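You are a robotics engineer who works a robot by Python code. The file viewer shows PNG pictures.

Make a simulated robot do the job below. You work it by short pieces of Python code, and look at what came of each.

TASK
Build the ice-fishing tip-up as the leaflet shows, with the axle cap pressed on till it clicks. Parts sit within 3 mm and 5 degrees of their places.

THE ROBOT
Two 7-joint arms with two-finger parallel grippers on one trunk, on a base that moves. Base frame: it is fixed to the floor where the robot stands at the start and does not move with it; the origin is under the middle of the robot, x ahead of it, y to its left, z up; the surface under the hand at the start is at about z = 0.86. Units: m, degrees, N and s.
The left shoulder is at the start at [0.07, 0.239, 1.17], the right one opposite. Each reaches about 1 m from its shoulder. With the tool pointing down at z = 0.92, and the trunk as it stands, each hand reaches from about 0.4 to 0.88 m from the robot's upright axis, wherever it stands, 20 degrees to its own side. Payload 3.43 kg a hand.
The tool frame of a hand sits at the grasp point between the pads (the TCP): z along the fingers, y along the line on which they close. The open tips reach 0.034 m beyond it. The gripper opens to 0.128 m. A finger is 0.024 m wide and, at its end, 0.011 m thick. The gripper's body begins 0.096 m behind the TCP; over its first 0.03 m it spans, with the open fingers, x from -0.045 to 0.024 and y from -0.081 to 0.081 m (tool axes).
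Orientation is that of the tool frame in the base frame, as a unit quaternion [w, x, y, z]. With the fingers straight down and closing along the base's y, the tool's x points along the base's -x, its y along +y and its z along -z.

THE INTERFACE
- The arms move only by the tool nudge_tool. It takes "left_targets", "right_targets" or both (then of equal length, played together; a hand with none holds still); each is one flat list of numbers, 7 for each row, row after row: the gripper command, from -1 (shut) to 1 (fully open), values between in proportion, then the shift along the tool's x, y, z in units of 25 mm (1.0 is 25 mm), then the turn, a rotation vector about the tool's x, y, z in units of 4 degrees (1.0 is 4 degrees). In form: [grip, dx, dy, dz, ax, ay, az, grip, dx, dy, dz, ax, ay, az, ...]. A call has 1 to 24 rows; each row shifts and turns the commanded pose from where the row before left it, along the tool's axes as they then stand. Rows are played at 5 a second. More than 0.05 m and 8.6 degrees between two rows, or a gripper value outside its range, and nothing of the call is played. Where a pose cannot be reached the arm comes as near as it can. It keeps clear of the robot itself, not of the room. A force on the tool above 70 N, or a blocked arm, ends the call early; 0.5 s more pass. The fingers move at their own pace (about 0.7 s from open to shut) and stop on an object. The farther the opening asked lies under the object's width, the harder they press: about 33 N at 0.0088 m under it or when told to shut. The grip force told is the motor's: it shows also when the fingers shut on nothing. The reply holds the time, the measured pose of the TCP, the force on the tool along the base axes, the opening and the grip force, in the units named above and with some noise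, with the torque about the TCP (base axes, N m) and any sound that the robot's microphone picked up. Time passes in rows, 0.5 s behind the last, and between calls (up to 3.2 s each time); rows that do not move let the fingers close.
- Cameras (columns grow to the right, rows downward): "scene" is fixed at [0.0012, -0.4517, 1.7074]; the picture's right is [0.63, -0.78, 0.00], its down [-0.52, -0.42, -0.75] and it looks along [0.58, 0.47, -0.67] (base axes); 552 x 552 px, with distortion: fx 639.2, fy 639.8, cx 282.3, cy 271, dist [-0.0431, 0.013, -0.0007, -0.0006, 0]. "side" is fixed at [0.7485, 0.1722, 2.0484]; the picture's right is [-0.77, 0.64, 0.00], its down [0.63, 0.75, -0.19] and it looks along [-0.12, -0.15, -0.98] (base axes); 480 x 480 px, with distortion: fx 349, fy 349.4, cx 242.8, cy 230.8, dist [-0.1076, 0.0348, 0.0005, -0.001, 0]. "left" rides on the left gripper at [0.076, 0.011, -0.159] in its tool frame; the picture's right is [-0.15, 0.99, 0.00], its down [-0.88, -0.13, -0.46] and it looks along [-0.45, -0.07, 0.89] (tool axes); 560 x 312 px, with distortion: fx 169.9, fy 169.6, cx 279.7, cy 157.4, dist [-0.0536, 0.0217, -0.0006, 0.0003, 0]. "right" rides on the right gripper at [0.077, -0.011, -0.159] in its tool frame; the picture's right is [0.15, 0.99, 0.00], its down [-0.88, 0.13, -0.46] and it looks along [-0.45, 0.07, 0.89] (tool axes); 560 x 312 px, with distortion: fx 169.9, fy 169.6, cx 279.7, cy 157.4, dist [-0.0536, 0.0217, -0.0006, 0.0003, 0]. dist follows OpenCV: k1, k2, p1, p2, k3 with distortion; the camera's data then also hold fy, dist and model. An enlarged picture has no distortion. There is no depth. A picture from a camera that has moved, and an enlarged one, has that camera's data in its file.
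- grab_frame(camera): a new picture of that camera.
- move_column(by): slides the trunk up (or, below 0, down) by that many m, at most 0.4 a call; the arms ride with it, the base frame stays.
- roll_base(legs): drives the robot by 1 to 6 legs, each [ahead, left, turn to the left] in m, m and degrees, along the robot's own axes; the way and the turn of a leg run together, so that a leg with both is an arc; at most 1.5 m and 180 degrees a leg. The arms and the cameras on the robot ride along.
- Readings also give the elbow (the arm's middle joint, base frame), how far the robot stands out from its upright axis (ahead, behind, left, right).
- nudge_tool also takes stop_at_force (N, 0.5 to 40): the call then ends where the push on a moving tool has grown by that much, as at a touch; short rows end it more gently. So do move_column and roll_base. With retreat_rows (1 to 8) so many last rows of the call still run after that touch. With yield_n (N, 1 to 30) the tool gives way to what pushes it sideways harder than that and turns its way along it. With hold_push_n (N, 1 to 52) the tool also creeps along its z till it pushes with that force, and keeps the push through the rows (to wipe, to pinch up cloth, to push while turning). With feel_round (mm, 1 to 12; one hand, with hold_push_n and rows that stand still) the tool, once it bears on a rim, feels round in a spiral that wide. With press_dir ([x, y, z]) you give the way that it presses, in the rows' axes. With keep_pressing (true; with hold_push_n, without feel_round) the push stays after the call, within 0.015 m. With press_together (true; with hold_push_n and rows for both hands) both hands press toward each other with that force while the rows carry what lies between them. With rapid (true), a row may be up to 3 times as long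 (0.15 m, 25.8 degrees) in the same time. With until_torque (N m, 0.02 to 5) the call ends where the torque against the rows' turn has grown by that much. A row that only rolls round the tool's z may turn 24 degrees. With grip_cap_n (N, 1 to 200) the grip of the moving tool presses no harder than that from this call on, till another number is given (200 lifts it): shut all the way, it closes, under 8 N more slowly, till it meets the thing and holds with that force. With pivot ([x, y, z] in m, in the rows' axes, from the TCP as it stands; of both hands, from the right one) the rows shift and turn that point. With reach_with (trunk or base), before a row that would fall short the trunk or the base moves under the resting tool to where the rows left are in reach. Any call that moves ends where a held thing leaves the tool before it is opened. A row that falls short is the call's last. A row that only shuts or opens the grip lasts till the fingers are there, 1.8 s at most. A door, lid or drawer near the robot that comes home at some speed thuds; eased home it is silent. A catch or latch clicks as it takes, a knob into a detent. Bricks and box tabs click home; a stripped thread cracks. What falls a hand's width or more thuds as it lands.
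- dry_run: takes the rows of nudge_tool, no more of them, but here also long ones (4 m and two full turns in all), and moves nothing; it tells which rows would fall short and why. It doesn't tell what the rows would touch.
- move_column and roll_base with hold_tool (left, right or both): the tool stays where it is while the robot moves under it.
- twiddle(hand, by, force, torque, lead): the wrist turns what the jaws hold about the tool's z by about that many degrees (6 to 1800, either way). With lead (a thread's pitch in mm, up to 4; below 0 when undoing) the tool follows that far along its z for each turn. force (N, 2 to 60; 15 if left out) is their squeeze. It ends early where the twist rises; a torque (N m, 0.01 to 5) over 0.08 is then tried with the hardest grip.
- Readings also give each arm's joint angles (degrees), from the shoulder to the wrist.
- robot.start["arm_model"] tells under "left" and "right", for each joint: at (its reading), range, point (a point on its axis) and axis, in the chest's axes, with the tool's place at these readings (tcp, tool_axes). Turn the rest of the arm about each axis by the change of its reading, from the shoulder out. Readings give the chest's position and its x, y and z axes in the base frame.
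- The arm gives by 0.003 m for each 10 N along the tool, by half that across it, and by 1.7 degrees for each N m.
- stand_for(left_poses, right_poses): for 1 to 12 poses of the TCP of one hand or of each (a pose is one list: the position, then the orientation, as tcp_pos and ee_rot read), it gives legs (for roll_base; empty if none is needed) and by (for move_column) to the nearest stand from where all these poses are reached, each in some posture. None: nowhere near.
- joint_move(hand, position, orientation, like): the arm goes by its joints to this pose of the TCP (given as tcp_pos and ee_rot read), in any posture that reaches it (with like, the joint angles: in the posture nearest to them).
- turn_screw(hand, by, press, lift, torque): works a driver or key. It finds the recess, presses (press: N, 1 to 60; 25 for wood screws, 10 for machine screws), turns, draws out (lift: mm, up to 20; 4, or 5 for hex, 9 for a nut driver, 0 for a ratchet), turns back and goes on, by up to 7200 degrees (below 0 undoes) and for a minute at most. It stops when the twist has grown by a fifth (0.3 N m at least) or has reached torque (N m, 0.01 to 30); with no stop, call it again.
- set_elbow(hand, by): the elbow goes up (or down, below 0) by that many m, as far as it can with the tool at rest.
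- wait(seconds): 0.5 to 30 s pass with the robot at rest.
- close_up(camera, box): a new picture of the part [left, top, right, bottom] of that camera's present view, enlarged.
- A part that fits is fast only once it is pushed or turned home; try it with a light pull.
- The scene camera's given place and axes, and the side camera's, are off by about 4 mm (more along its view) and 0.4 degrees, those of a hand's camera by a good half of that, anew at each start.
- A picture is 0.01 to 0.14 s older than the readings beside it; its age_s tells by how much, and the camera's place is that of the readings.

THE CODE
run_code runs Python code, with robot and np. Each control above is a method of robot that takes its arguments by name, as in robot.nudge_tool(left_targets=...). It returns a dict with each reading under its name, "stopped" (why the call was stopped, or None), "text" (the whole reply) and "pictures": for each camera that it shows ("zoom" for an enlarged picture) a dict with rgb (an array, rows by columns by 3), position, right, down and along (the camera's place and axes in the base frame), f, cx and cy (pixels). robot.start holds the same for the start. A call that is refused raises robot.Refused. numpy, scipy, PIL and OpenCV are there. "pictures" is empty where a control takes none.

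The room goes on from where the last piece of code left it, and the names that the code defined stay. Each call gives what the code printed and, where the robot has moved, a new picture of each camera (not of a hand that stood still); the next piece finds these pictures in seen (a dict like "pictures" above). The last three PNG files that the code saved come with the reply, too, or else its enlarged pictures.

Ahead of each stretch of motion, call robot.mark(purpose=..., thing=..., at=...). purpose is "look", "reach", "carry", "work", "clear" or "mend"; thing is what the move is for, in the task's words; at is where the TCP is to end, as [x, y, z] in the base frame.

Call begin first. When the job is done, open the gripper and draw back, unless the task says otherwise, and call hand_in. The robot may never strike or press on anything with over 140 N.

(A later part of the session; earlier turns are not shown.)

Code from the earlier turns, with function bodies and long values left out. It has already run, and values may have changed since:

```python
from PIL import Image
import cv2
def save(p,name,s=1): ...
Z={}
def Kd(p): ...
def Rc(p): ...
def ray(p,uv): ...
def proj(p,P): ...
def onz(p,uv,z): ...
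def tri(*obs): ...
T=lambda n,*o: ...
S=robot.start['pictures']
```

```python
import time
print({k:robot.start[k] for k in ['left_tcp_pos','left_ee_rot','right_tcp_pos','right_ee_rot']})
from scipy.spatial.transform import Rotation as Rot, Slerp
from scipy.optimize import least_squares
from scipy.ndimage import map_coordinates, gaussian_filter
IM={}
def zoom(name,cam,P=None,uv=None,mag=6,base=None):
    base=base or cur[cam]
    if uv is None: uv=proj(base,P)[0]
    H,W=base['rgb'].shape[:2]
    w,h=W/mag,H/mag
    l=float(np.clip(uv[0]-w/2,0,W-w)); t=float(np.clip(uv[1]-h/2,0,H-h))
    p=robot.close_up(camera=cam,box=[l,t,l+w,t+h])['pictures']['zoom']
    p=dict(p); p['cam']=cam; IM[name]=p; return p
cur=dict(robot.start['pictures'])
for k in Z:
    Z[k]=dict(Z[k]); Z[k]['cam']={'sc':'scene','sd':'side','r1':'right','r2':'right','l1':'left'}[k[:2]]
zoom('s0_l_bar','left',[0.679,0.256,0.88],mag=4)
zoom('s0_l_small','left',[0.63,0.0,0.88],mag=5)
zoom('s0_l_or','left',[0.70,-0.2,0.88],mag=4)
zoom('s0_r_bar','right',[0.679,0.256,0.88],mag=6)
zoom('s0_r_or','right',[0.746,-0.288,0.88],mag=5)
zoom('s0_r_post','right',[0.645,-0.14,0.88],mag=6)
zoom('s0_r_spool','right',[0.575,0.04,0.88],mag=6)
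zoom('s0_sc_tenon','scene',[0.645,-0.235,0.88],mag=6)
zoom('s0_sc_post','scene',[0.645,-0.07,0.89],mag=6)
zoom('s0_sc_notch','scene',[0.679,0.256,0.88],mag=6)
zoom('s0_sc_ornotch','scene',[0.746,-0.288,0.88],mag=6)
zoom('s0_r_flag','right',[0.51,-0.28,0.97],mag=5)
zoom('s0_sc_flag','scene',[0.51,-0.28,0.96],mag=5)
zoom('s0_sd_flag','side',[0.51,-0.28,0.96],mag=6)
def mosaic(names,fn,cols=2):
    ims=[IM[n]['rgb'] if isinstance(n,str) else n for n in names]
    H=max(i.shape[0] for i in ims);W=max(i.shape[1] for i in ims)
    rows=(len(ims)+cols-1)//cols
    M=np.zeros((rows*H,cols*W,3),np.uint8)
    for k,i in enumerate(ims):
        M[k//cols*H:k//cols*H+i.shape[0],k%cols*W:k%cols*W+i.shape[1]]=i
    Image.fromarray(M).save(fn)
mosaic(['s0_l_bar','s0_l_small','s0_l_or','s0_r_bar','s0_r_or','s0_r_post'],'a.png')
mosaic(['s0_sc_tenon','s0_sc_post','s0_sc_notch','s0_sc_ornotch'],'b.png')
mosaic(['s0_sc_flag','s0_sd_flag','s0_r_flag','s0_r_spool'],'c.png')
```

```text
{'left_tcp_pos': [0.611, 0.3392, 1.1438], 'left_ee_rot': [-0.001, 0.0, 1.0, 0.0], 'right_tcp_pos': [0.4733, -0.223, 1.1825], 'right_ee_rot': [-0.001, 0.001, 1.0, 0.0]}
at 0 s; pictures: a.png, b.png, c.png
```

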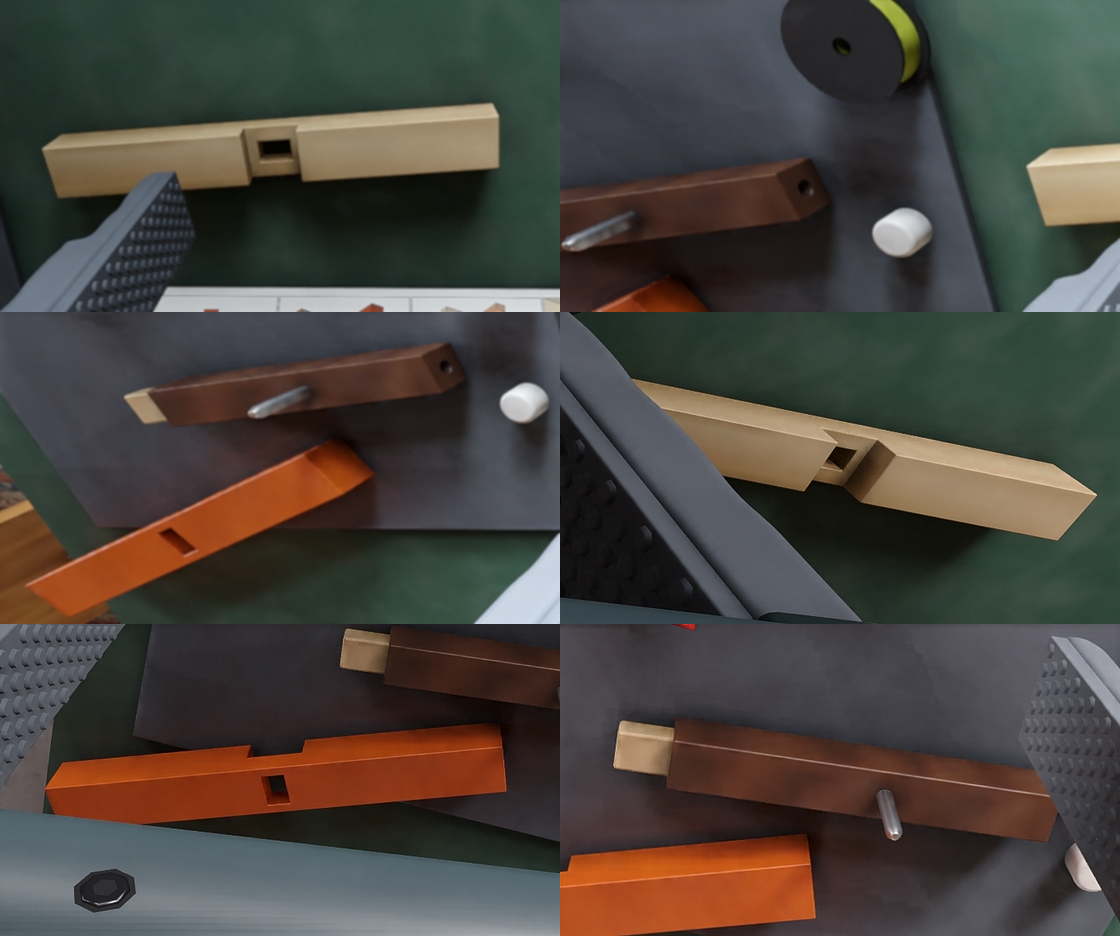

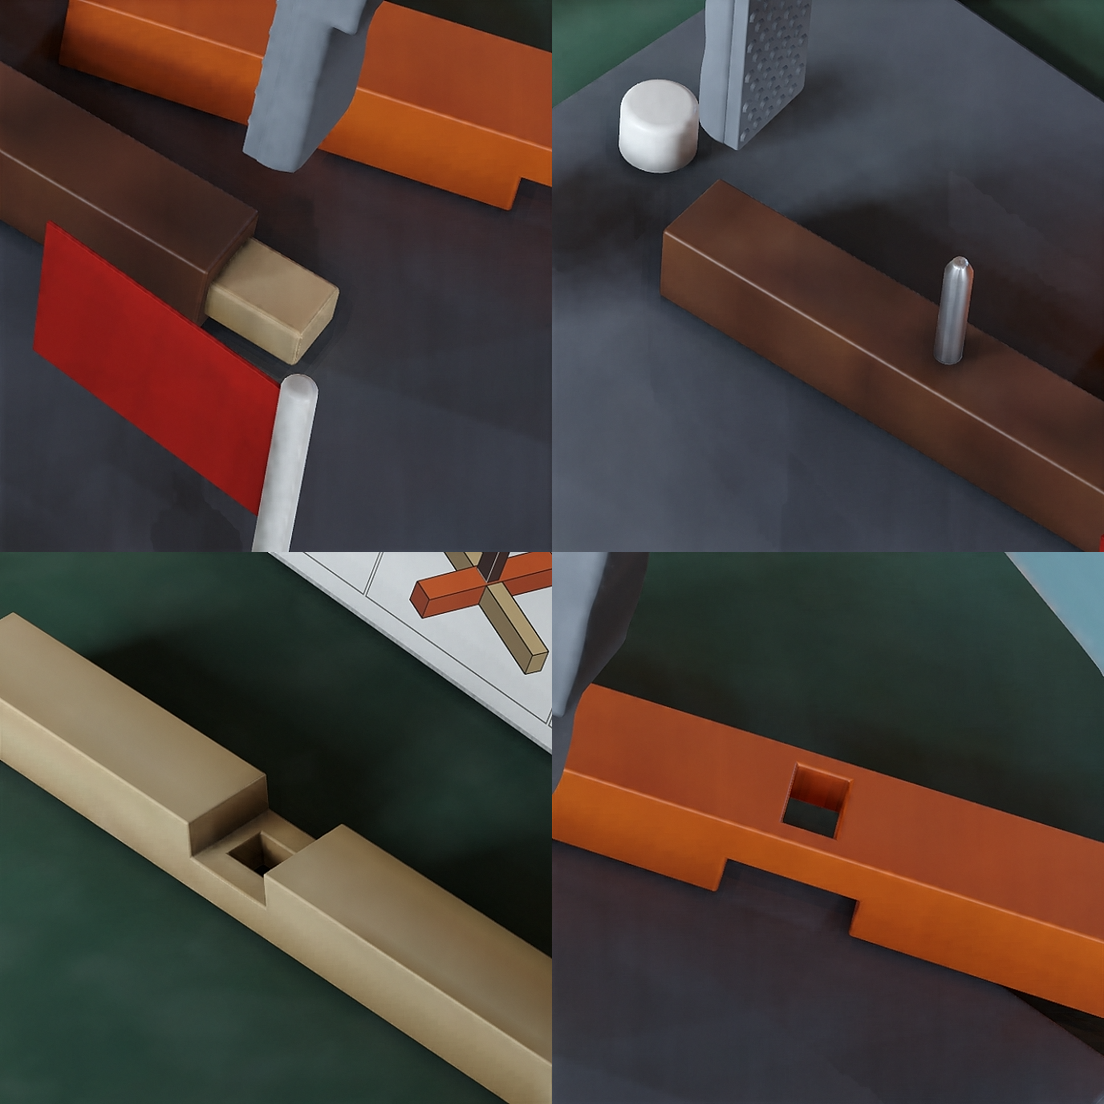

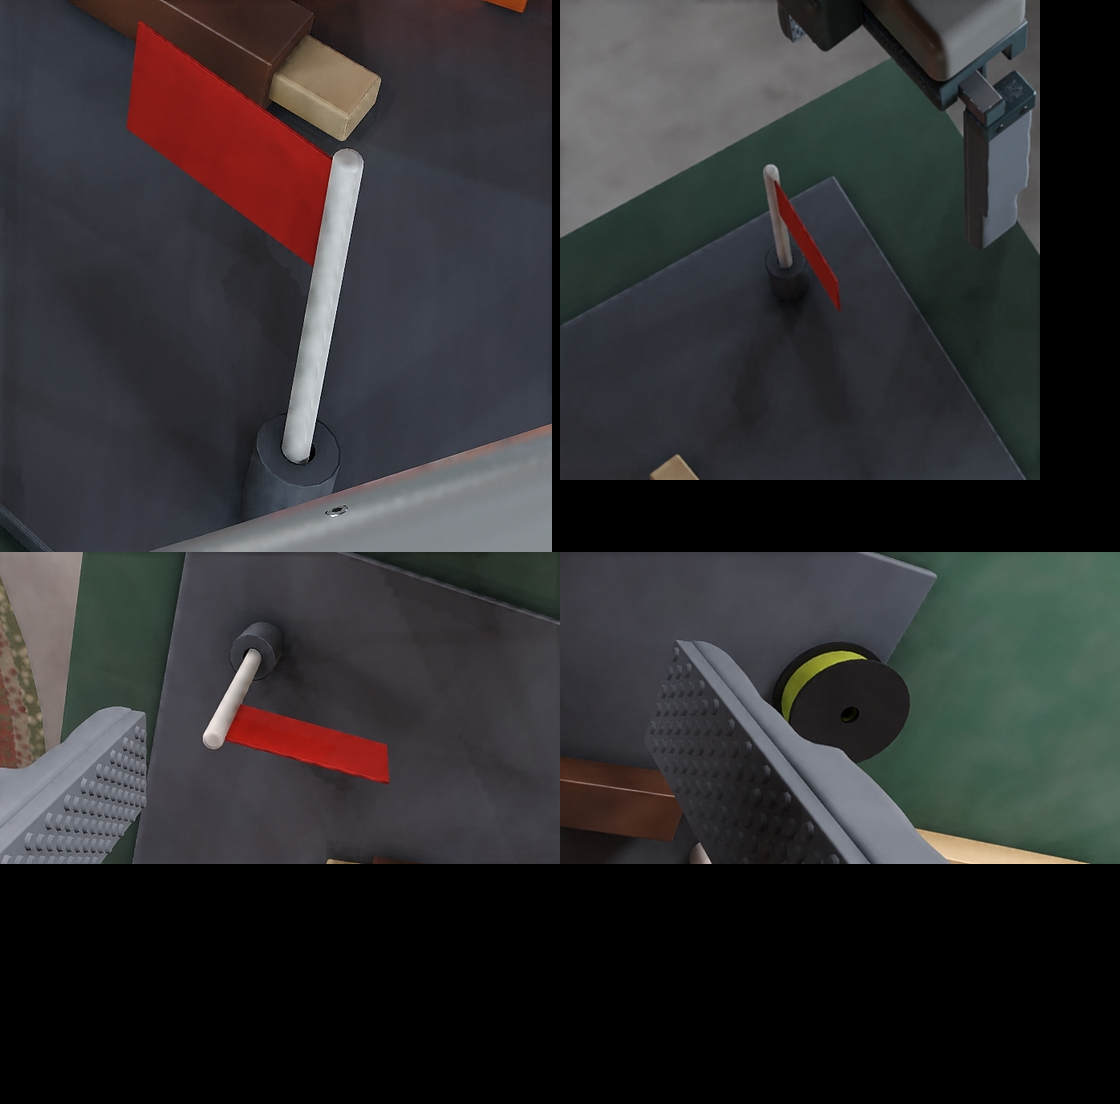

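```python
src = r'''
import numpy as np, cv2
from scipy.spatial.transform import Rotation as Rot
from scipy.optimize import least_squares
from scipy.ndimage import map_coordinates, gaussian_filter
from PIL import Image
PAR={}; PRI={}
def setp(n,v,s):
    PAR[n]=np.atleast_1d(np.array(v,float)).copy(); PRI[n]=(PAR[n].copy(),np.broadcast_to(np.array(s,float),PAR[n].shape).copy())
def rv(v): return cv2.Rodrigues(np.array(v,float))[0]
def orth(M):
    u,s,vt=np.linalg.svd(M); return u@vt
def campose(p,P=None):
    P=P or PAR
    if '_R' not in p: p['_R']=orth(np.array([p['right'],p['down'],p['along']],float)).T
    R=p['_R']; o=np.array(p['position'],float)
    d=P['cam_'+p['cam']]
    o=o+R@d[:3]; R=R@rv(d[3:])
    k=p.get('shot')
    if k is not None and k in P:
        d=P[k]; o=o+d[:3]; R=rv(d[3:])@R
    return o,R
def cproj(p,X,P=None,cp=None):
    o,R=cp or campose(p,P); Q=(np.atleast_2d(X)-o)@R
    x=Q[:,0]/Q[:,2]; y=Q[:,1]/Q[:,2]
    if 'dist' in p:
        k1,k2,p1,p2,k3=p['dist']; r2=x*x+y*y; f=1+k1*r2+k2*r2*r2
        x,y=x*f+2*p1*x*y+p2*(r2+2*x*x), y*f+p1*(r2+2*y*y)+2*p2*x*y
    return np.c_[p['f']*x+p['cx'],p.get('fy',p['f'])*y+p['cy']]
def cray(p,uv):
    K=np.array([[p['f'],0,p['cx']],[0,p.get('fy',p['f']),p['cy']],[0,0,1.]])
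    xy=cv2.undistortPoints(np.array([[uv]],float),K,np.array(p.get('dist',np.zeros(5)),float)).ravel()
    o,R=campose(p); v=R@np.array([xy[0],xy[1],1.]); return o,v/np.linalg.norm(v)
def ctri(*obs):
    A=np.zeros((3,3));b=np.zeros(3);rs=[]
    for p,uv in obs:
        o,v=cray(p,uv);M=np.eye(3)-np.outer(v,v);A+=M;b+=M@o;rs.append((o,M))
    X=np.linalg.solve(A,b)
    return X,np.array([np.linalg.norm(M@(X-o))*1000 for o,M in rs])
def conplane(p,uv,P0,n):
    o,v=cray(p,uv); n=np.array(n,float); return o+v*((np.array(P0)-o)@n)/(v@n)
# ---- geometry: each returns (segments, circles, cylinders, boxes, solid cylinders)
def rect(ax,c,a0,a1,b0,b1):
    pts=[]
    for a,b in [(a0,b0),(a1,b0),(a1,b1),(a0,b1)]:
        q=[0,0,0]; q[ax]=c; q[(ax+1)%3]=a; q[(ax+2)%3]=b; pts.append(q)
    return [(pts[i],pts[(i+1)%4]) for i in range(4)]
def boxe(x0,x1,y0,y1,z0,z1):
    return rect(2,z0,x0,x1,y0,y1)+rect(2,z1,x0,x1,y0,y1)+[([x,y,z0],[x,y,z1]) for x in(x0,x1) for y in(y0,y1)]
def g_bar(P,up):
    L,W,H,N,D,ha,hb=P['d_bar']; l,w,n=L/2,W/2,N/2
    # origin: middle of the top face plane; x along the bar
    if up: prof=[(-l,0),(-n,0),(-n,-D),(n,-D),(n,0),(l,0),(l,-H),(-l,-H)]
    else: prof=[(-l,0),(l,0),(l,-H),(n,-H),(n,-H+D),(-n,-H+D),(-n,-H),(-l,-H)]
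    s=[]
    for i,(x,z) in enumerate(prof):
        x2,z2=prof[(i+1)%len(prof)]
        s+=[([x,-w,z],[x2,-w,z2]),([x,w,z],[x2,w,z2]),([x,-w,z],[x,w,z])]
    if up: s+=rect(2,-D,-ha/2,ha/2,-hb/2,hb/2)
    else: s+=rect(2,0,-hb/2,hb/2,-ha/2,ha/2)
    b=[(-l,-n,-w,w,-H,0),(n,l,-w,w,-H,0),(-n,n,-w,w,-H,-D) if up else (-n,n,-w,w,-H+D,0)]
    return s,[],[],b,[]
def g_post(P):
    # origin: shoulder middle; z up the post; x along the axle
    L,W,tl,ta,tb,ah,al,ar,hr,W2=P['d_post']; w=W/2; w2=W2/2
    s=boxe(-w2,w2,-w,w,0,L)+boxe(-tb/2,tb/2,-ta/2,ta/2,-tl,0)
    c=[([0,0,L],[0,0,1],hr,1)]
    cy=[([w2+.003,0,ah],[w2+al-.006,0,ah],ar)]
    return s,c,cy,[(-w2,w2,-w,w,0,L),(-tb/2,tb/2,-ta/2,ta/2,-tl,0)],[([w2,0,ah],[w2+al,0,ah],ar)]
def g_spool(P):
    R,H,t,hr,rl=P['d_spool']  # origin: middle of top face
    c=[([0,0,0],[0,0,1],R,0),([0,0,-H],[0,0,1],R,0),([0,0,0],[0,0,1],hr,1),([0,0,-H],[0,0,-1],hr,1)]
    return [],c,[],[],[([0,0,-t],[0,0,0],R),([0,0,-H],[0,0,-H+t],R),([0,0,-H],[0,0,0],rl)]
def g_cap(P):
    R,H,b=P['d_cap']
    c=[([0,0,-b*.4],[0,0,1],R-b*.3,2),([0,0,-H],[0,0,-1],R,2)]
    return [],c,[([0,0,-H+.002],[0,0,-b],R)],[],[([0,0,-H],[0,0,-b],R)]
def g_flag(P):
    r,L,fl,f0,f1=P['d_flag'] # origin: top of the rod; x along the cloth
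    s=[([r+.002,0,-f0],[fl,0,-f0]),([fl,0,-f0],[fl,0,-f1]),([fl,0,-f1],[r+.002,0,-f1])]
    return s,[],[([0,0,-L+.004],[0,0,-.005],r)],[(0,fl,-.0002,.0002,-f1,-f0)],[([0,0,-L],[0,0,0],r)]
GEO={'bar':lambda P:g_bar(P,True),'or':lambda P:g_bar(P,False),'post':g_post,'spool':g_spool,'cap':g_cap,'flag':g_flag}
INST={}
def inst(name,kind,pos,R,sig=(.01,.01,.01,.05,.05,.05),parent=None):
    INST[name]=dict(kind=kind,R0=np.array(R,float),parent=parent)
    setp('o_'+name,list(pos)+[0,0,0],sig)
def ipose(name,p=None,P=None):
    P=P or PAR; I=INST[name]; d=P['o_'+name]
    t=d[:3]; R=rv(d[3:])@I['R0']
    if I['parent'] in('left','right') and p is not None:
        tp,tR=p['tool'][I['parent']]
        if p['cam']==I['parent'] and p.get('shot') in P:
            s=P[p['shot']]; o=np.array(p['position']); Rs=rv(s[3:]); tp=o+s[:3]+Rs@(tp-o); tR=Rs@tR
        return tp+tR@t,tR@R
    if I['parent'] in INST:
        tp,tR=ipose(I['parent'],p,P); return tp+tR@t,tR@R
    return t.copy(),R
def basis(a):
    a=np.array(a,float); a/=np.linalg.norm(a); u=np.cross(a,[0,0,1.] if abs(a[2])<.9 else [1.,0,0]); u/=np.linalg.norm(u); return u,np.cross(a,u)
def pts(g,ids,oc):
    # ids: array n x 3 (type,index,t)
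    out=np.zeros((len(ids),3)); ty=ids[:,0].astype(int); ix=ids[:,1].astype(int); t=ids[:,2]
    m=ty==0
    if m.any():
        S=np.array(g[0],float); out[m]=S[ix[m],0]*(1-t[m,None])+S[ix[m],1]*t[m,None]
    for j,(c,a,r,f) in enumerate(g[1]):
        m=(ty==1)&(ix==j)
        if m.any():
            u,v=basis(a); an=t[m,None]*2*np.pi; out[m]=np.array(c)+r*(np.cos(an)*u+np.sin(an)*v)
    for j,(a,b,r) in enumerate(g[2]):
        a=np.array(a,float);b=np.array(b,float);ax=(b-a)/np.linalg.norm(b-a)
        e=oc-a; e=e-ax*(e@ax); D=np.linalg.norm(e); e/=D; s=np.cross(ax,e); k=r/D
        for sg,tt in((1,2),(-1,3)):
            m=(ty==tt)&(ix==j)
            if m.any(): out[m]=a+(b-a)*t[m,None]+r*(k*e+sg*np.sqrt(1-k*k)*s)
    return out
def occl(g,X,oc,sh=.0004):
    d=oc-X; hid=np.zeros(len(X),bool)
    with np.errstate(all='ignore'):
        for b in g[3]:
            lo=np.array(b[0::2]);hi=np.array(b[1::2]); s=np.minimum(sh,(hi-lo)*.45); lo=lo+s;hi=hi-s
            t0=(lo-X)/d;t1=(hi-X)/d; a=np.minimum(t0,t1).max(1);c=np.maximum(t0,t1).min(1)
            hid|=(a<c)&(c>0)&(a<1)
        for a,b,r in g[4]:
            a=np.array(a,float);b=np.array(b,float);L=np.linalg.norm(b-a);ax=(b-a)/L; r=r-sh
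            q=X-a; qa=q@ax; da=d@ax; qp=q-np.outer(qa,ax); dp=d-np.outer(da,ax)
            A=(dp*dp).sum(1);B=(qp*dp).sum(1);C=(qp*qp).sum(1)-r*r; disc=B*B-A*C
            s=np.sqrt(np.maximum(disc,0)); u0=(-B-s)/A;u1=(-B+s)/A
            v0=(sh-qa)/da;v1=(L-sh-qa)/da
            lo=np.maximum(u0,np.minimum(v0,v1));hi=np.minimum(u1,np.maximum(v0,v1))
            hid|=(disc>0)&(lo<hi)&(hi>0)&(lo<1)
    return hid
def handgeo(w):
    h=w/2
    return [],[],[],[(-.0145,.0145,h-.001,h+.014,-.1,.035),(-.0145,.0145,-h-.014,-h+.001,-.1,.035),(-.016,.016,h,h+.021,-.1,.005),(-.016,.016,-h-.021,-h,-.1,.005),(-.046,.027,-.083,.083,-.2,-.092)],[]
def sample(p,name,step=6):
    g=GEO[INST[name]['kind']](PAR); t,R=ipose(name,p); cp=campose(p); oc=R.T@(cp[0]-t)
    ids=[]
    def npx(a,b):
        uv=cproj(p,np.array([a,b],float)@R.T+t,cp=cp); return min(np.linalg.norm(uv[0]-uv[1]),3000)
    for j,(a,b) in enumerate(g[0]):
        n=int(np.clip(npx(a,b)/step,2,40)); Ls=np.linalg.norm(np.array(a)-b); m=min(.3,.002/Ls)
        ids+=[(0,j,x) for x in np.linspace(m,1-m,n)]
    for j,(c,a,r,f) in enumerate(g[1]):
        if f==1 and (oc-c)@np.array(a)<0: continue
        n=int(np.clip(6.28*r*p['f']/np.linalg.norm(oc-c)/step,12,60)); u,v=basis(a)
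        for x in np.arange(n)/n:
            if f==2:
                e=np.cos(x*2*np.pi)*u+np.sin(x*2*np.pi)*v; w=oc-c-r*e
                if (w@e>0)==(w@np.array(a)>0): continue
            ids.append((1,j,x))
    for j,(a,b,r) in enumerate(g[2]):
        n=int(np.clip(npx(a,b)/step,3,40)); ids+=[(ty,j,x) for ty in(2,3) for x in np.linspace(0,1,n)]
    ids=np.array(ids,float); X=pts(g,ids,oc); i2=ids.copy(); i2[:,2]+=1e-3; X2=pts(g,i2,oc)
    ok=~occl(g,X,oc); W=X@R.T+t
    for o in p.get('objs',[])+p.get('occ',[]):
        if o!=name:
            t2,R2=ipose(o,p); ok&=~occl(GEO[INST[o]['kind']](PAR),(W-t2)@R2,R2.T@(cp[0]-t2))
    for h in('left','right'):
        if 'tool' in p:
            t2,R2=p['tool'][h]; ok&=~occl(handgeo(p['width'][h]),(W-t2)@R2,R2.T@(cp[0]-t2))
    uv=cproj(p,W,cp=cp); tg=cproj(p,X2@R.T+t,cp=cp)-uv; tg/=np.linalg.norm(tg,axis=1)[:,None]+1e-12
    H,Wd=p['rgb'].shape[:2]; dep=(W-cp[0])@cp[1][:,2]
    ok&=(uv[:,0]>3)&(uv[:,0]<Wd-4)&(uv[:,1]>3)&(uv[:,1]<H-4)&(dep>.02)
    for poly in p.get('mask',[]):
        ok&=np.array([cv2.pointPolygonTest(np.array(poly,np.float32),(float(a),float(b)),False)<0 for a,b in uv])
    return ids[ok],uv[ok],np.c_[-tg[:,1],tg[:,0]][ok],dep[ok]
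MEAS={}
def measure(key,p,rng=.002,minpx=2.5,thr=1.2):
    if '_g' not in p: p['_g']=gaussian_filter(np.sqrt(p['rgb'].astype(float))*16,(.8,.8,0))
    G=p['_g']; MEAS[key]=dict(p=p,m={})
    for name in p['objs']:
        ids,uv,n,dep=sample(p,name)
        if len(ids)==0: continue
        r=max(minpx,rng*p['f']/np.median(dep)); s=np.arange(-r-1,r+1.01,.25); tg=np.c_[n[:,1],-n[:,0]]
        prof=0
        for k in(-2,-1,0,1,2):
            Q=uv[:,None]+n[:,None]*s[None,:,None]+tg[:,None]*k
            prof=prof+np.stack([map_coordinates(G[...,c],[Q[...,1],Q[...,0]],order=1,mode='nearest') for c in range(3)],-1)/5
        gr=np.linalg.norm(prof[:,4:]-prof[:,:-4],axis=2)/1.732; ss=s[2:-2]
        k=(gr*np.exp(-.5*(ss/r*.9)**2)).argmax(1); a=np.arange(len(k))
        for _ in range(6):
            k=np.clip(k,1,len(ss)-2); k=k+(gr[a,k+1]>gr[a,k]).astype(int)-((gr[a,k-1]>gr[a,k])&(gr[a,k+1]<=gr[a,k])).astype(int)
        ok=(k>1)&(k<len(ss)-2)&(gr[a,np.clip(k,0,len(ss)-1)]>thr*2); k=np.clip(k,1,len(ss)-2)
        sig=np.hypot(.5,.00025*p['f']/dep)*np.where(gr[a,k]>6,1,1.8)*2
        MEAS[key]['m'][name]=(ids[ok],(uv+n*ss[k][:,None])[ok],n[ok],sig[ok])
PTS=[]
def res_img(key,P):
    M=MEAS[key]; p=M['p']; cp=campose(p,P); out=[]
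    for name,(ids,uv,n,sig) in M['m'].items():
        if len(ids)==0: continue
        g=GEO[INST[name]['kind']](P); t,R=ipose(name,p,P)
        X=pts(g,ids,R.T@(cp[0]-t))@R.T+t
        e=((cproj(p,X,cp=cp)-uv)*n).sum(1)/sig
        out.append(np.sign(e)*np.sqrt(.5*np.log1p(e*e/.5)))
    return np.concatenate(out) if out else np.zeros(0)
DIM={'bar':'d_bar','or':'d_bar','post':'d_post','spool':'d_spool','cap':'d_cap','flag':'d_flag'}
def deps(key):
    p=MEAS[key]['p']; s={'cam_'+p['cam'],p.get('shot')}
    for n in MEAS[key]['m']:
        s.add(DIM[INST[n]['kind']])
        while n in INST: s.add('o_'+n); n=INST[n]['parent']
    return s
EXTRA={}
def solve(keys,free,it=8,extra=True):
    free=[f for f in free if f in PAR]; off={};n=0
    for f in free: off[f]=n; n+=len(PAR[f])
    blocks=[(lambda P,k=k:res_img(k,P),deps(k)) for k in keys]
    if extra: blocks+=[b for b in EXTRA.values() if set(b[1])&set(free)]
    for _ in range(it):
        Hs=np.zeros((n,n));gv=np.zeros(n);cost=0
        for fn,dp in blocks:
            r0=fn(PAR)
            if len(r0)==0: continue
            cols=[];J=[]
            for f in free:
                if f in dp:
                    for i in range(len(PAR[f])):
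                        v=PAR[f][i]; PAR[f][i]=v+1e-6; J.append((fn(PAR)-r0)/1e-6); PAR[f][i]=v; cols.append(off[f]+i)
            cost+=r0@r0
            if not cols: continue
            J=np.array(J); w=1+2*r0*r0 if dp.__class__ is set else 1
            Hs[np.ix_(cols,cols)]+=(J*w)@J.T; gv[cols]+=J@r0
        for f in free:
            m,s=PRI[f]; i=np.arange(len(m))+off[f]; Hs[i,i]+=1/s**2; gv[i]+=(PAR[f]-m)/s**2
        dx=-np.linalg.solve(Hs,gv)
        for f in free: PAR[f]+=dx[off[f]:off[f]+len(PAR[f])]
    sd=np.sqrt(np.diag(np.linalg.inv(Hs)))
    return cost,{f:sd[off[f]:off[f]+len(PAR[f])] for f in free}
def overlay(p,key=None,s=1):
    im=np.ascontiguousarray(p['rgb']).copy()
    if s!=1: im=cv2.resize(im,None,fx=s,fy=s,interpolation=cv2.INTER_CUBIC)
    for name in p['objs']:
        ids,uv,n,dep=sample(p,name,step=4)
        for a in uv:
            q=(a+.5)*s-.5; cv2.circle(im,(int(round(q[0])),int(round(q[1]))),1 if s>1.5 else 0,(0,255,255),-1)
    return im
'''
open('fit.py','w').write(src); exec(src)
def q2R(q): return Rot.from_quat([q[1],q[2],q[3],q[0]]).as_matrix()
def R2q(R):
    q=Rot.from_matrix(R).as_quat(); return [q[3],q[0],q[1],q[2]]
def Rz(d): return Rot.from_euler('z',d,degrees=True).as_matrix()
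def Ry(d): return Rot.from_euler('y',d,degrees=True).as_matrix()
def Rx(d): return Rot.from_euler('x',d,degrees=True).as_matrix()
for h in('left','right'):
    p=robot.start['pictures'][h]; R=q2R(robot.start[h+'_ee_rot']); t=np.array(robot.start[h+'_tcp_pos'])
    print(h,R.T@(p['position']-t),(R.T@Rc(p).T).T.ravel())
for i in range(4):
    r=robot.grab_frame(camera='right'); p=r['pictures']['right']; print(p['position'],p['right'],p['along'],r.get('right_tcp_pos'))
print(r['text'])
```

```text
left [ 0.0754  0.01   -0.1585] [-0.1454  0.9894  0.0013 -0.8809 -0.1288 -0.4554 -0.4504 -0.0673  0.8903]
right [ 0.0777 -0.0115 -0.1597] [ 0.1486  0.9889 -0.0002 -0.8803  0.1322 -0.4556 -0.4505  0.0679  0.8902]
[ 0.3959 -0.2343  1.3424] [-0.1466  0.9892  0.0005] [ 0.4488  0.067  -0.8911] None
[ 0.3959 -0.2343  1.3424] [-0.1466  0.9892  0.0005] [ 0.4488  0.067  -0.8911] None
[ 0.3959 -0.2343  1.3424] [-0.1466  0.9892  0.0005] [ 0.4488  0.067  -0.8911] None
[ 0.3959 -0.2343  1.3424] [-0.1466  0.9892  0.0005] [ 0.4488  0.067  -0.8911] None
taken
at 0 s; pictures: none, as the robot has not moved
```

```python
MOUNT={'left':[np.array([.076,.0107,-.159]),orth(np.array([[-0.1454,0.9894,0.0013],[-0.8809,-0.1288,-0.4554],[-0.4504,-0.0673,0.8903]])).T],
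       'right':[np.array([.0772,-.0112,-.1592]),orth(np.array([[0.1486,0.9889,-0.0002],[-0.8803,0.1322,-0.4556],[-0.4505,0.0679,0.8902]])).T]}
def tool_from_cam(p,h):
    Rw=Rc(p).T; R=Rw@MOUNT[h][1].T; return np.array(p['position'])-R@MOUNT[h][0],R
TOOL={h:tool_from_cam(cur[h],h) for h in('left','right')}; WIDTH={'left':.128,'right':.128}
for c in('scene','side'): setp('cam_'+c,np.zeros(6),[.004,.004,.006,.006,.006,.006])
for c in('left','right'): setp('cam_'+c,np.zeros(6),[.002,.002,.003,.0035,.0035,.0035])
setp('d_bar',[.301,.035,.030,.0365,.015,.022,.015],[.003,.002,.003,.002,.002,.002,.002])
setp('d_post',[.200,.028,.026,.020,.013,.110,.040,.004,.004,.028],[.003,.002,.003,.002,.002,.003,.003,.001,.001,.002])
setp('d_spool',[.029,.028,.003,.0045,.026],[.002,.003,1e-5,.001,1e-5])
setp('d_cap',[.012,.020,.003],[.002,.003,1e-5])
setp('d_flag',[.005,.135,.070,.003,.048],[.001,1e-5,.004,.003,.004])
flat=(.01,.01,.01,.001,.001,.05)
inst('bar0','bar',[.679,.256,.882],Rz(86),flat)
inst('or0','or',[.746,-.288,.890],Rz(105),flat)
Rp=np.array([[0,0,1],[1,0,0],[0,1,0]],float).T
inst('post0','post',[.644,-.225,.874],Rz(-.7)@Rp,flat)
inst('spool0','spool',[.575,.0423,.888],np.eye(3),(.01,.01,.01,.001,.001,1e-5))
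inst('cap0','cap',[.682,.013,.880],np.eye(3),(.01,.01,.01,.001,.001,1e-5))
inst('flag0','flag',[.509,-.296,1.028],Rx(-3)@Rz(84),(.01,.01,.01,.1,.1,.1))
for k in Z:
    if k not in('sd_leaf','sc_above','sd_above'): IM['s0_'+k]=Z[k]
ALL0=['bar0','or0','post0','spool0','cap0','flag0']
for k,p in IM.items():
    p['tool']=dict(TOOL); p['width']=dict(WIDTH); p['objs']=list(ALL0)
IM['s0_sc_right']['mask']=[[(0,545),(370,420),(552,410),(552,552),(0,552)],[(420,0),(552,0),(552,240),(520,200)]]
# coarse start from hand-picked corners
def cornerblock(cs):
    def fn(P):
        out=[]
        for key,name,X,uv in cs:
            p=IM[key]; t,R=ipose(name,p,P); out+=list((cproj(p,t+R@np.array(X(P) if callable(X) else X),P)[0]-uv)/3)
        return np.array(out)
    dp=set()
    for key,name,X,uv in cs: dp|={'cam_'+IM[key]['cam'],'o_'+name,DIM[INST[name]['kind']]}
    return fn,list(dp)
B=lambda a,b:(lambda P:[a*P['d_bar'][0]/2,b*P['d_bar'][1]/2,0])
Pq=lambda b,top:(lambda P:[P['d_post'][9]/2,b*P['d_post'][1]/2,top*P['d_post'][0]])
AX=lambda P:[P['d_post'][9]/2+P['d_post'][6],0,P['d_post'][5]]
cs=[('s0_sc_bar','bar0',B(1,1),(34,127)),('s0_sc_bar','bar0',B(1,-1),(85,97)),('s0_sc_bar','bar0',B(-1,1),(441,394)),('s0_sc_bar','bar0',B(-1,-1),(491,358)),
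('s0_sd_bar','bar0',B(1,1),(386,401)),('s0_sd_bar','bar0',B(1,-1),(346,433)),('s0_sd_bar','bar0',B(-1,1),(129,44)),('s0_sd_bar','bar0',B(-1,-1),(88,73)),
('s0_l_bar','bar0',B(1,1),(499,116)),('s0_l_bar','bar0',B(1,-1),(499,167)),('s0_l_bar','bar0',B(-1,1),(43,149)),('s0_l_bar','bar0',B(-1,-1),(57,197)),
('s0_r_bar','bar0',B(1,1),(537,183)),('s0_r_bar','bar0',B(1,-1),(499,228)),
('s0_sc_mid','spool0',[0,0,0],(107,207)),('s0_sd_mid','spool0',[0,0,0],(391.5,313)),('s0_l_small','spool0',[0,0,0],(282,46)),('s0_r_spool','spool0',[0,0,0],(290,162)),
('s0_sc_mid','cap0',[0,0,0],(304,117)),('s0_sd_mid','cap0',[0,0,0],(249,379)),('s0_l_small','cap0',[0,0,0],(332,237)),
('s0_sc_mid','post0',AX,(502,221)),('s0_sd_mid','post0',AX,(171,194)),('s0_r_post','post0',AX,(336,212)),('s0_l_or','post0',AX,(250,102)),
('s0_sc_mid','post0',Pq(-1,1),(307,202)),('s0_sc_mid','post0',Pq(1,1),(345,168)),('s0_sd_mid','post0',Pq(-1,1),(269,293)),('s0_sd_mid','post0',Pq(1,1),(238,316)),
('s0_sc_tenon','post0',Pq(-1,0),(205,276)),('s0_sc_tenon','post0',Pq(1,0),(258,211)),('s0_sd_mid','post0',Pq(-1,0),(98,83)),('s0_sd_mid','post0',Pq(1,0),(67,105)),('s0_r_post','post0',Pq(-1,0),(113,116)),('s0_r_post','post0',Pq(1,0),(106,163)),
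('s0_sc_right','or0',B(1,1),(75,88)),('s0_sc_right','or0',B(1,-1),(92,46)),('s0_sd_or','or0',B(1,1),(355,392)),('s0_sd_or','or0',B(1,-1),(329,428)),('s0_sd_or','or0',B(-1,1),(63,187)),('s0_sd_or','or0',B(-1,-1),(36,221)),
('s0_r_or','or0',B(1,1),(502,122)),('s0_r_or','or0',B(1,-1),(507,167)),('s0_r_or','or0',B(-1,1),(46,164)),('s0_r_or','or0',[0,0,0],(276,166)),('s0_l_or','or0',[0,0,0],(179,230)),
('s0_sc_flag','flag0',[0,0,0],(348,160)),('s0_sd_flag','flag0',[0,0,0],(211,170)),('s0_r_flag','flag0',[0,0,0],(212,190)),
('s0_sc_flag','flag0',[0,0,-.135],(296,452)),('s0_sd_flag','flag0',[0,0,-.135],(226,263)),('s0_r_flag','flag0',[0,0,-.135],(253,101)),
('s0_sc_flag','flag0',lambda P:[P['d_flag'][2],0,-P['d_flag'][3]],(140,20)),('s0_r_flag','flag0',lambda P:[P['d_flag'][2],0,-P['d_flag'][3]],(389,231)),
('s0_sc_flag','flag0',lambda P:[P['d_flag'][2],0,-P['d_flag'][4]],(127,128)),('s0_r_flag','flag0',lambda P:[P['d_flag'][2],0,-P['d_flag'][4]],(386,193))]
EXTRA['c0']=cornerblock(cs)
c,sd=solve([],list(PAR)); print(c)
K0=list(IM)
for rng in(.003,.002,.0012):
    for k in K0: measure(k,IM[k],rng)
    c,sd=solve(K0,list(PAR),it=5); print(c)
for k in PAR: print(k,PAR[k]*1000,'+-',sd[k]*1000)
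mosaic([overlay(IM[k]) for k in ['s0_l_bar','s0_l_small','s0_l_or','s0_r_bar','s0_r_or','s0_r_post']],'a.png')
mosaic([overlay(IM[k]) for k in ['s0_sc_tenon','s0_sc_mid','s0_sc_notch','s0_sc_ornotch']],'b.png')
mosaic([overlay(IM[k]) for k in ['s0_sc_flag','s0_sd_mid','s0_sd_bar','s0_sd_or']],'c.png')
```

```text
7.234640734956289
1068.576831214502
856.4805692361924
754.1145784694622
cam_scene [-0.1939  6.0205 -2.401   8.8839  6.0308 -5.3676] +- [1.7928 1.8049 2.7525 1.3453 1.5289 1.48  ]
cam_side [-5.3969  5.4642 -4.1676  6.9617  4.8412  0.2629] +- [2.0669 2.3821 2.7747 1.8882 1.601  1.8305]
cam_left [ 1.7382  0.2083 -3.5188 -9.4208  1.1075  1.1555] +- [1.5722 1.4203 1.7531 1.6386 1.2546 1.6929]
cam_right [-0.1071  0.2239  5.5907 -6.9345  0.3586 -1.3747] +- [1.4242 1.3476 1.7322 1.4009 1.1567 1.6773]
d_bar [300.4237  35.3879  29.674   36.7156  14.9183  22.4054  14.7012] +- [0.8789 0.115  0.1252 0.1532 0.1025 0.2684 0.1904]
d_post [200.0131  27.263   27.8751  20.0497  14.2447 110.0512  38.6805   3.9979   4.3574  27.2855] +- [0.5879 0.106  0.1282 0.1433 0.1953 0.3398 1.0564 0.0713 0.1914 0.1627]
d_spool [29.0702 25.5335  3.      4.3246 26.    ] +- [0.1098 0.2946 0.01   0.1205 0.01  ]
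d_cap [12.2768 17.787   2.9998] +- [0.1063 0.3813 0.01  ]
d_flag [  4.0195 135.      70.6956   4.6822  51.1575] +- [0.0414 0.01   0.2448 0.8205 0.8043]
o_bar0 [679.9087 251.5374 890.1874   0.6282   1.7243  -3.5731] +- [1.6188 1.493  2.0643 0.7732 0.9362 1.889 ]
o_or0 [ 746.4258 -288.85    898.983    -0.8895   -0.1103   -4.1152] +- [1.7198 1.6589 2.0532 0.788  0.9359 1.9096]
o_post0 [ 644.116  -228.4321  882.6187    0.2391   -0.3048   -4.5044] +- [1.5775 1.5143 2.063  0.7731 0.9503 1.913 ]
o_spool0 [576.1776  38.5869 893.883   -0.0875  -0.0982   0.    ] +- [1.4729 1.2974 2.0264 0.9864 0.9879 0.01  ]
o_cap0 [682.7962   8.7358 887.3042   0.0103  -0.0206   0.    ] +- [1.5608 1.3483 2.0696 0.9989 0.9988 0.01  ]
o_flag0 [ 510.6922 -297.0596 1031.7642   -4.2027    3.7976  -49.8118] +- [1.4983 1.5699 2.028  1.4877 2.3062 2.6616]
at 0 s; pictures: a.png, b.png, c.png
```

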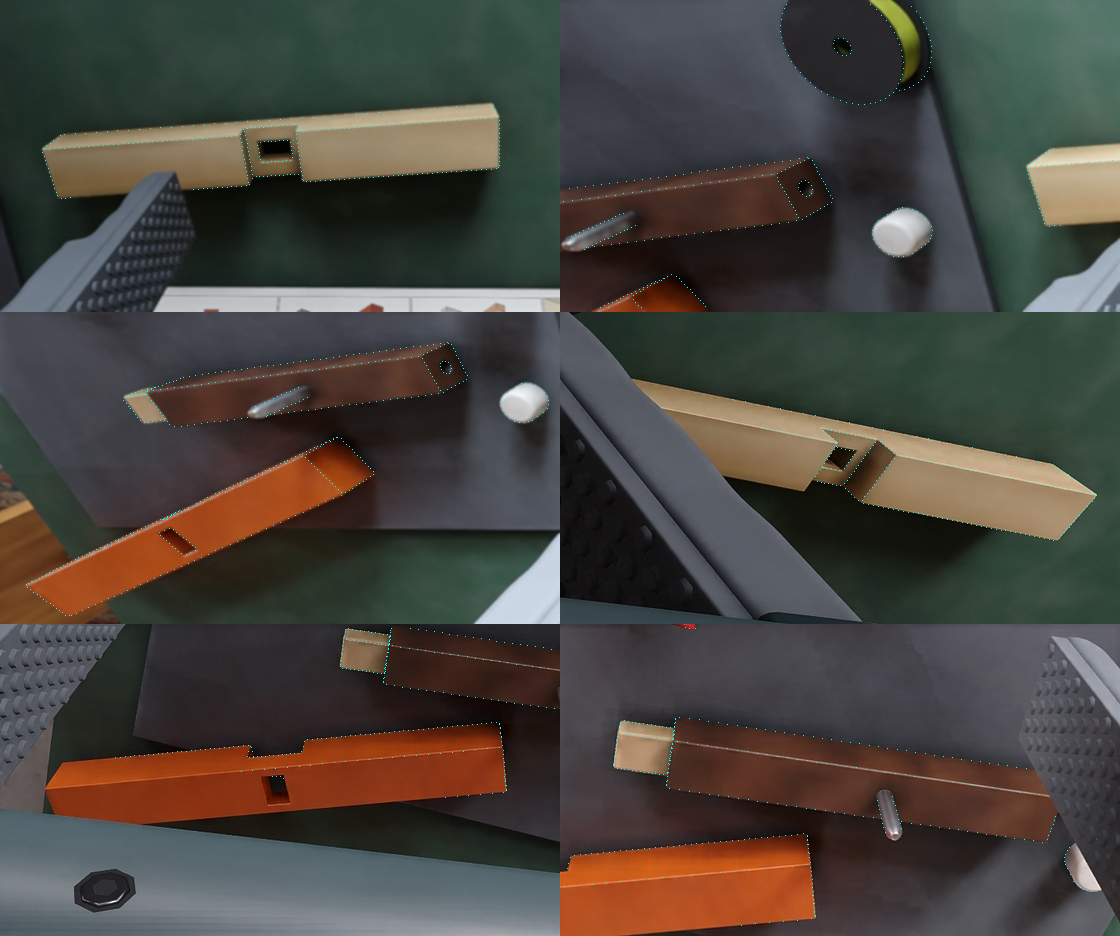

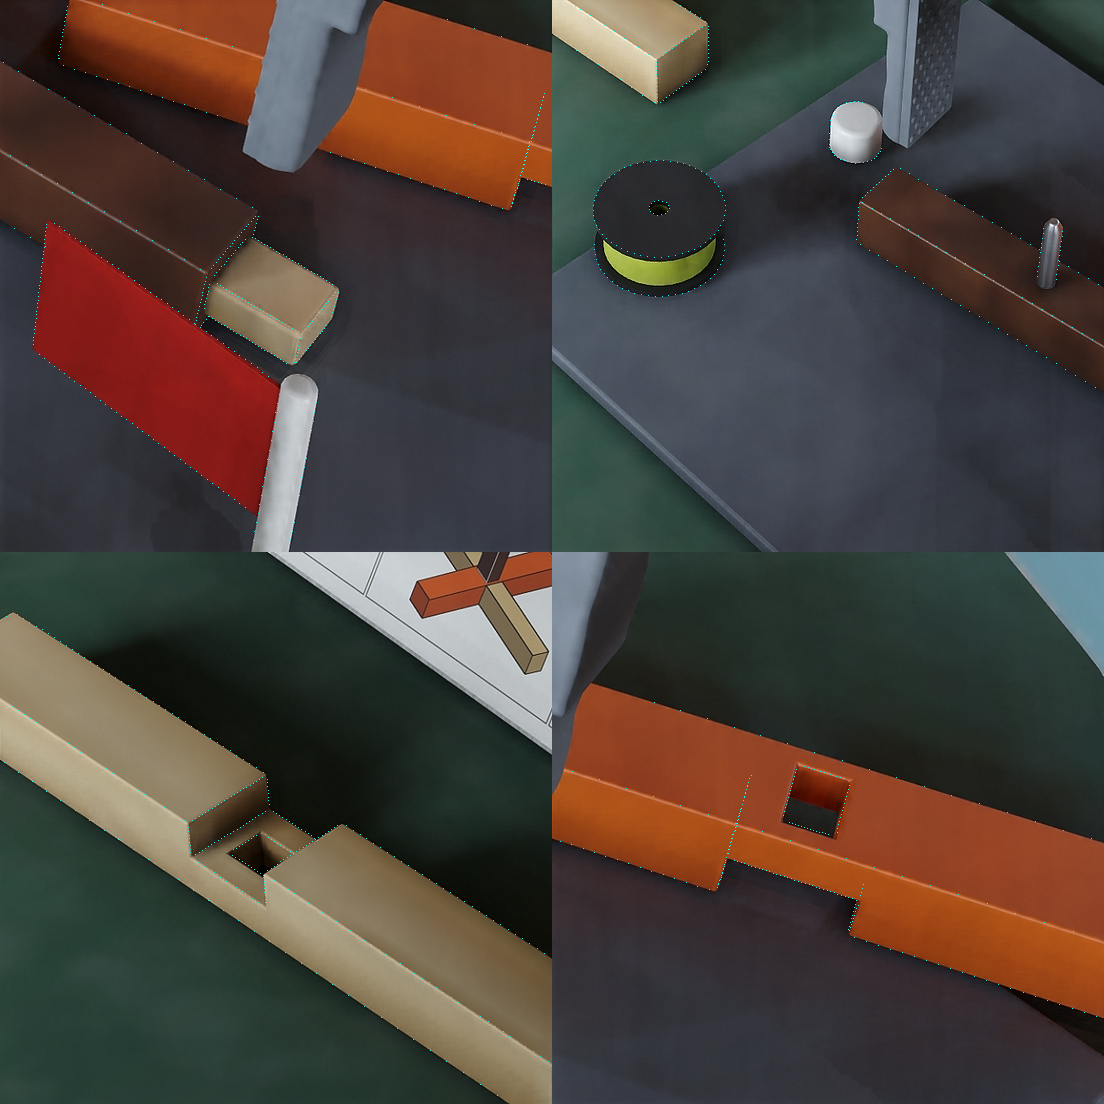

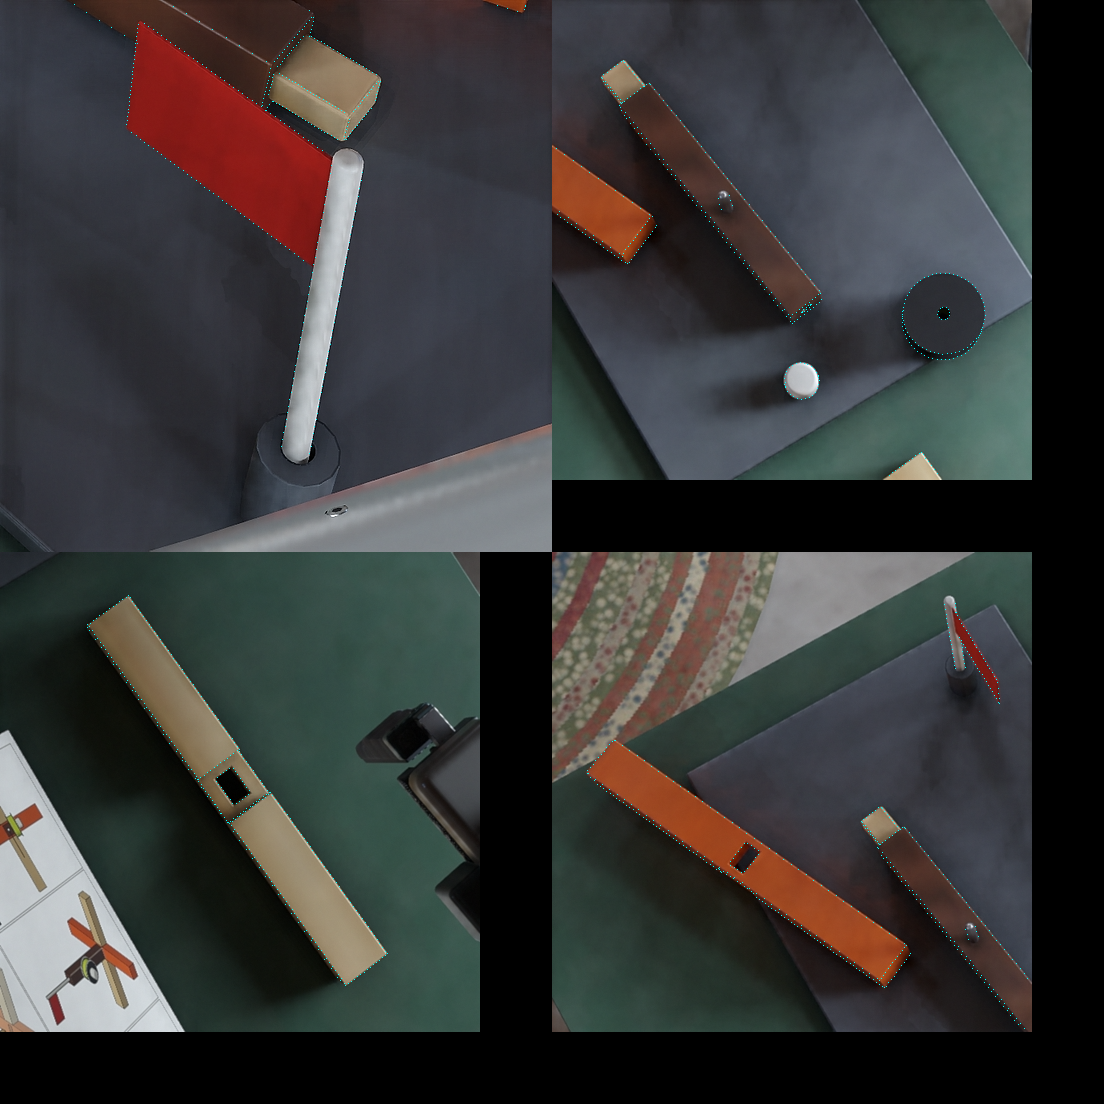

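```python
def g_bar(P,up,_old=g_bar):
    s,c,cy,b,sc=_old(P,up); x=list(b[2]); x[0]=b[0][0]; x[1]=b[1][1]; b[2]=tuple(x); return s,c,cy,b,sc
def handgeo(w):
    h=w/2
    return [],[],[],[(-.0145,.0145,h-.001,h+.013,-.1,.035),(-.0145,.0145,-h-.013,-h+.001,-.1,.035),(-.015,.015,h,h+.019,-.1,.005),(-.015,.015,-h-.019,-h,-.1,.005),(-.012,.0245,-.083,.083,-.2,-.097),(-.046,0,-.083,.083,-.2,-.105)],[]
for k in('scene','side','left','right'):
    cur[k]=dict(cur[k]); cur[k]['cam']=k
print('leaflet',ctri((cur['scene'],(178,179)),(cur['side'],(293,405))),ctri((Z['sc_above']|{'cam':'scene'},(0,0)),(cur['side'],(0,0)))[1]*0, ctri((cur['scene'],(301,267)),(cur['side'],(227,293))))
print('leaflet top',ctri((cur['scene'],(222,56)),(cur['side'],(256,466))),ctri((cur['scene'],(361,124)),(cur['side'],(173,319))))
def toolR(head,pitch=90):
    """fingers point along heading, pitched down by pitch; camera on the near/upper side"""
    return Rz(head)@Ry(pitch-90)@np.diag([-1.,1,-1])
print(toolR(0,0))
def gv(w): return float(np.clip(w/.064-1,-1,1))
GRIP={'left':1.,'right':1.}
def densify(start,wps,rad=.04):
    """wps: list of (pos,R). corners rounded by quadratic blends"""
    P=[np.array(start[0],float)]+[np.array(w[0],float) for w in wps]; Rs=[start[1]]+[w[1] for w in wps]
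    seg=[max(np.linalg.norm(P[i+1]-P[i]),Rot.from_matrix(Rs[i].T@Rs[i+1]).magnitude()*.31,1e-6) for i in range(len(P)-1)]
    def at(i,f): return P[i]+(P[i+1]-P[i])*f, Rs[i]@rv(Rot.from_matrix(Rs[i].T@Rs[i+1]).as_rotvec()*f)
    def mix(a,b,f): return a[0]+(b[0]-a[0])*f, a[1]@rv(Rot.from_matrix(a[1].T@b[1]).as_rotvec()*f)
    out=[]; n=len(seg)
    for i in range(n):
        f0=0 if i==0 else min(rad/seg[i],.5); f1=1 if i==n-1 else 1-min(rad/seg[i],.5)
        out+=[at(i,f) for f in np.linspace(f0,f1,30)]
        if i<n-1:
            a=at(i,f1); b=(P[i+1],Rs[i+1]); c=at(i+1,min(rad/seg[i+1],.5))
            out+=[mix(mix(a,b,f),mix(b,c,f),f) for f in np.linspace(0,1,15)[1:-1]]
    s=[0]
    for a,b in zip(out[:-1],out[1:]): s.append(s[-1]+max(np.linalg.norm(b[0]-a[0]),Rot.from_matrix(a[1].T@b[1]).magnitude()*.31)+1e-9)
    return out,np.array(s),mix
def profile(n,ease=(2,3)):
    v=np.array([min(1,(i+1)/(ease[0]+1),(n-i)/(ease[1]+1)) for i in range(n)]); return np.cumsum(v)/v.sum()
def nrows(L,vmax,ease):
    n=1
    while L*np.diff(np.r_[0,profile(n,ease)]).max()>vmax: n+=1
    return n
def path(start,wps,vmax=.04,n=None,rad=.04,ease=(2,3)):
    out,s,mix=densify(start,wps,rad); n=n or nrows(s[-1],vmax,ease); res=[]
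    for u in profile(n,ease)*s[-1]:
        j=int(np.clip(np.searchsorted(s,u),1,len(s)-1)); res.append(mix(out[j-1],out[j],np.clip((u-s[j-1])/(s[j]-s[j-1]),0,1)))
    return res
def torows(start,poses,grips):
    rows=[]; p,R=start
    grips=np.broadcast_to(grips,len(poses))
    for (q,Q),g in zip(poses,grips):
        rows+=[float(g)]+list(R.T@(q-p)/.025)+list(np.degrees(Rot.from_matrix(R.T@Q).as_rotvec())/4); p,R=q,Q
    return [float(round(x,5)) for x in rows]
# own kinematics, to look at the joint ranges
AM=robot.start['arm_model']
def fk(h,q,chest=np.array([.0042,.0013,1.1693]),CR=np.array(robot.start['chest axes']).T):
    m=AM[h]; R=np.eye(3); t=np.zeros(3); js=[]
    for i in range(7):
        a=np.array(m['axis'][i]); c=np.array(m['point'][i]); js.append(chest+CR@(R@c+t)); Ri=rv(a/np.linalg.norm(a)*np.radians(q[i]-m['at'][i]))
        t=t+R@(c-Ri@c); R=R@Ri
    return chest+CR@(R@np.array(m['tcp'])+t),CR@R@np.array(m['tool_axes']).T,js
def ik(h,p,R,q0,dz=0):
    rg=np.array(AM[h]['range']); q0=np.clip(q0,rg[:,0]+.01,rg[:,1]-.01)
    def f(q):
        a,b,_=fk(h,q); return np.r_[(a+[0,0,dz]-p)*1000,Rot.from_matrix(R.T@b).as_rotvec()*300,(q-q0)*.01,(q-rg.mean(1))/(rg[:,1]-rg[:,0])*.3]
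    r=least_squares(f,q0,bounds=(rg[:,0],rg[:,1])); return r.x,np.linalg.norm(r.fun[:6])
C=np.array([.635,.259,.890]); PSI=20
u=lambda d: np.array([np.cos(np.radians(d)),np.sin(np.radians(d)),0]); ez=np.array([0,0,1.])
seq=[('or grasp',[.757,-.33,.909],toolR(-75)),('or place',C+.042*u(PSI)+.01*ez,toolR(PSI)),('post grasp',[.644,-.14,.90],toolR(-91,120)),
('post in',C+.085*ez-.017*u(PSI),toolR(PSI,30)),('spool',[.576,.039,.906],toolR(PSI)),('spool on',C+.11*ez-.1*u(PSI),toolR(PSI,0)),('cap',[.683,.009,.906],toolR(PSI)),('cap on',C+.11*ez-.075*u(PSI),toolR(PSI,0)),
('flag',[.495,-.295,.965],toolR(-9,30)),('flag in',C+.31*ez,toolR(PSI,30))]
for dz in(0,):
    q=np.array(robot.start['right_joint angles']); st=TOOL['right']
    for n,p,R in seq:
        worst=0
        for a,b in path(st,[(np.array(p),R)],n=6): q,e=ik('right',a,b,q,dz); worst=max(worst,e)
        st=(np.array(p),R); print(n,q.round(0),round(e,1),round(worst,1),fk('right',q)[2][3])
```

```text
leaflet (array([0.8412, 0.5363, 0.8687]), array([0.0236, 0.0236])) [0. 0.] (array([0.7768, 0.1207, 0.8651]), array([1.8869, 1.8869]))
leaflet top (array([0.9867, 0.5091, 1.1298]), array([1.3525, 1.3525])) (array([0.9203, 0.0969, 1.1321]), array([0.9248, 0.9248]))
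[[-0.  0.  1.]
 [ 0.  1.  0.]
 [-1.  0. -0.]]
or grasp [ 84.  34. -81.  61. -97.  92. -79.] 0.0 0.0 [ 0.4413 -0.4509  1.135 ]
or place [  87.  -23.  -90.   37.  -93.   84. -140.] 37.8 37.8 [ 0.4504 -0.041   1.1476]
post grasp [ 78.  42. -81.  93. -80.  68. -42.] 0.0 11.6 [ 0.4045 -0.4988  1.1018]
post in [ 101.  -12. -113.   97. -146.   74.  -69.] 0.0 0.0 [ 0.4772 -0.1197  1.2346]
spool [  97.   10. -103.   93.  -84.   78. -119.] 0.0 0.0 [ 0.4949 -0.282   1.2112]
spool on [ 107.  -23. -129.  113. -164.  103.  -40.] 12.3 12.3 [ 0.443  -0.0477  1.2628]
cap [  98.    7. -110.   71.  -76.   75. -139.] 0.0 0.0 [ 0.4955 -0.2613  1.2204]
cap on [ 108.  -23. -130.  109. -164.   99.  -40.] 12.4 12.4 [ 0.4423 -0.0481  1.266 ]
flag [  94.   58. -117.  144. -164.   88.  -73.] 69.1 69.1 [ 0.3215 -0.5864  1.1741]
flag in [ 117.   -8.  -96.   91. -124.   72.  -89.] 0.0 63.5 [ 0.4435 -0.1465  1.3599]
at 0 s; pictures: none, as the robot has not moved
```

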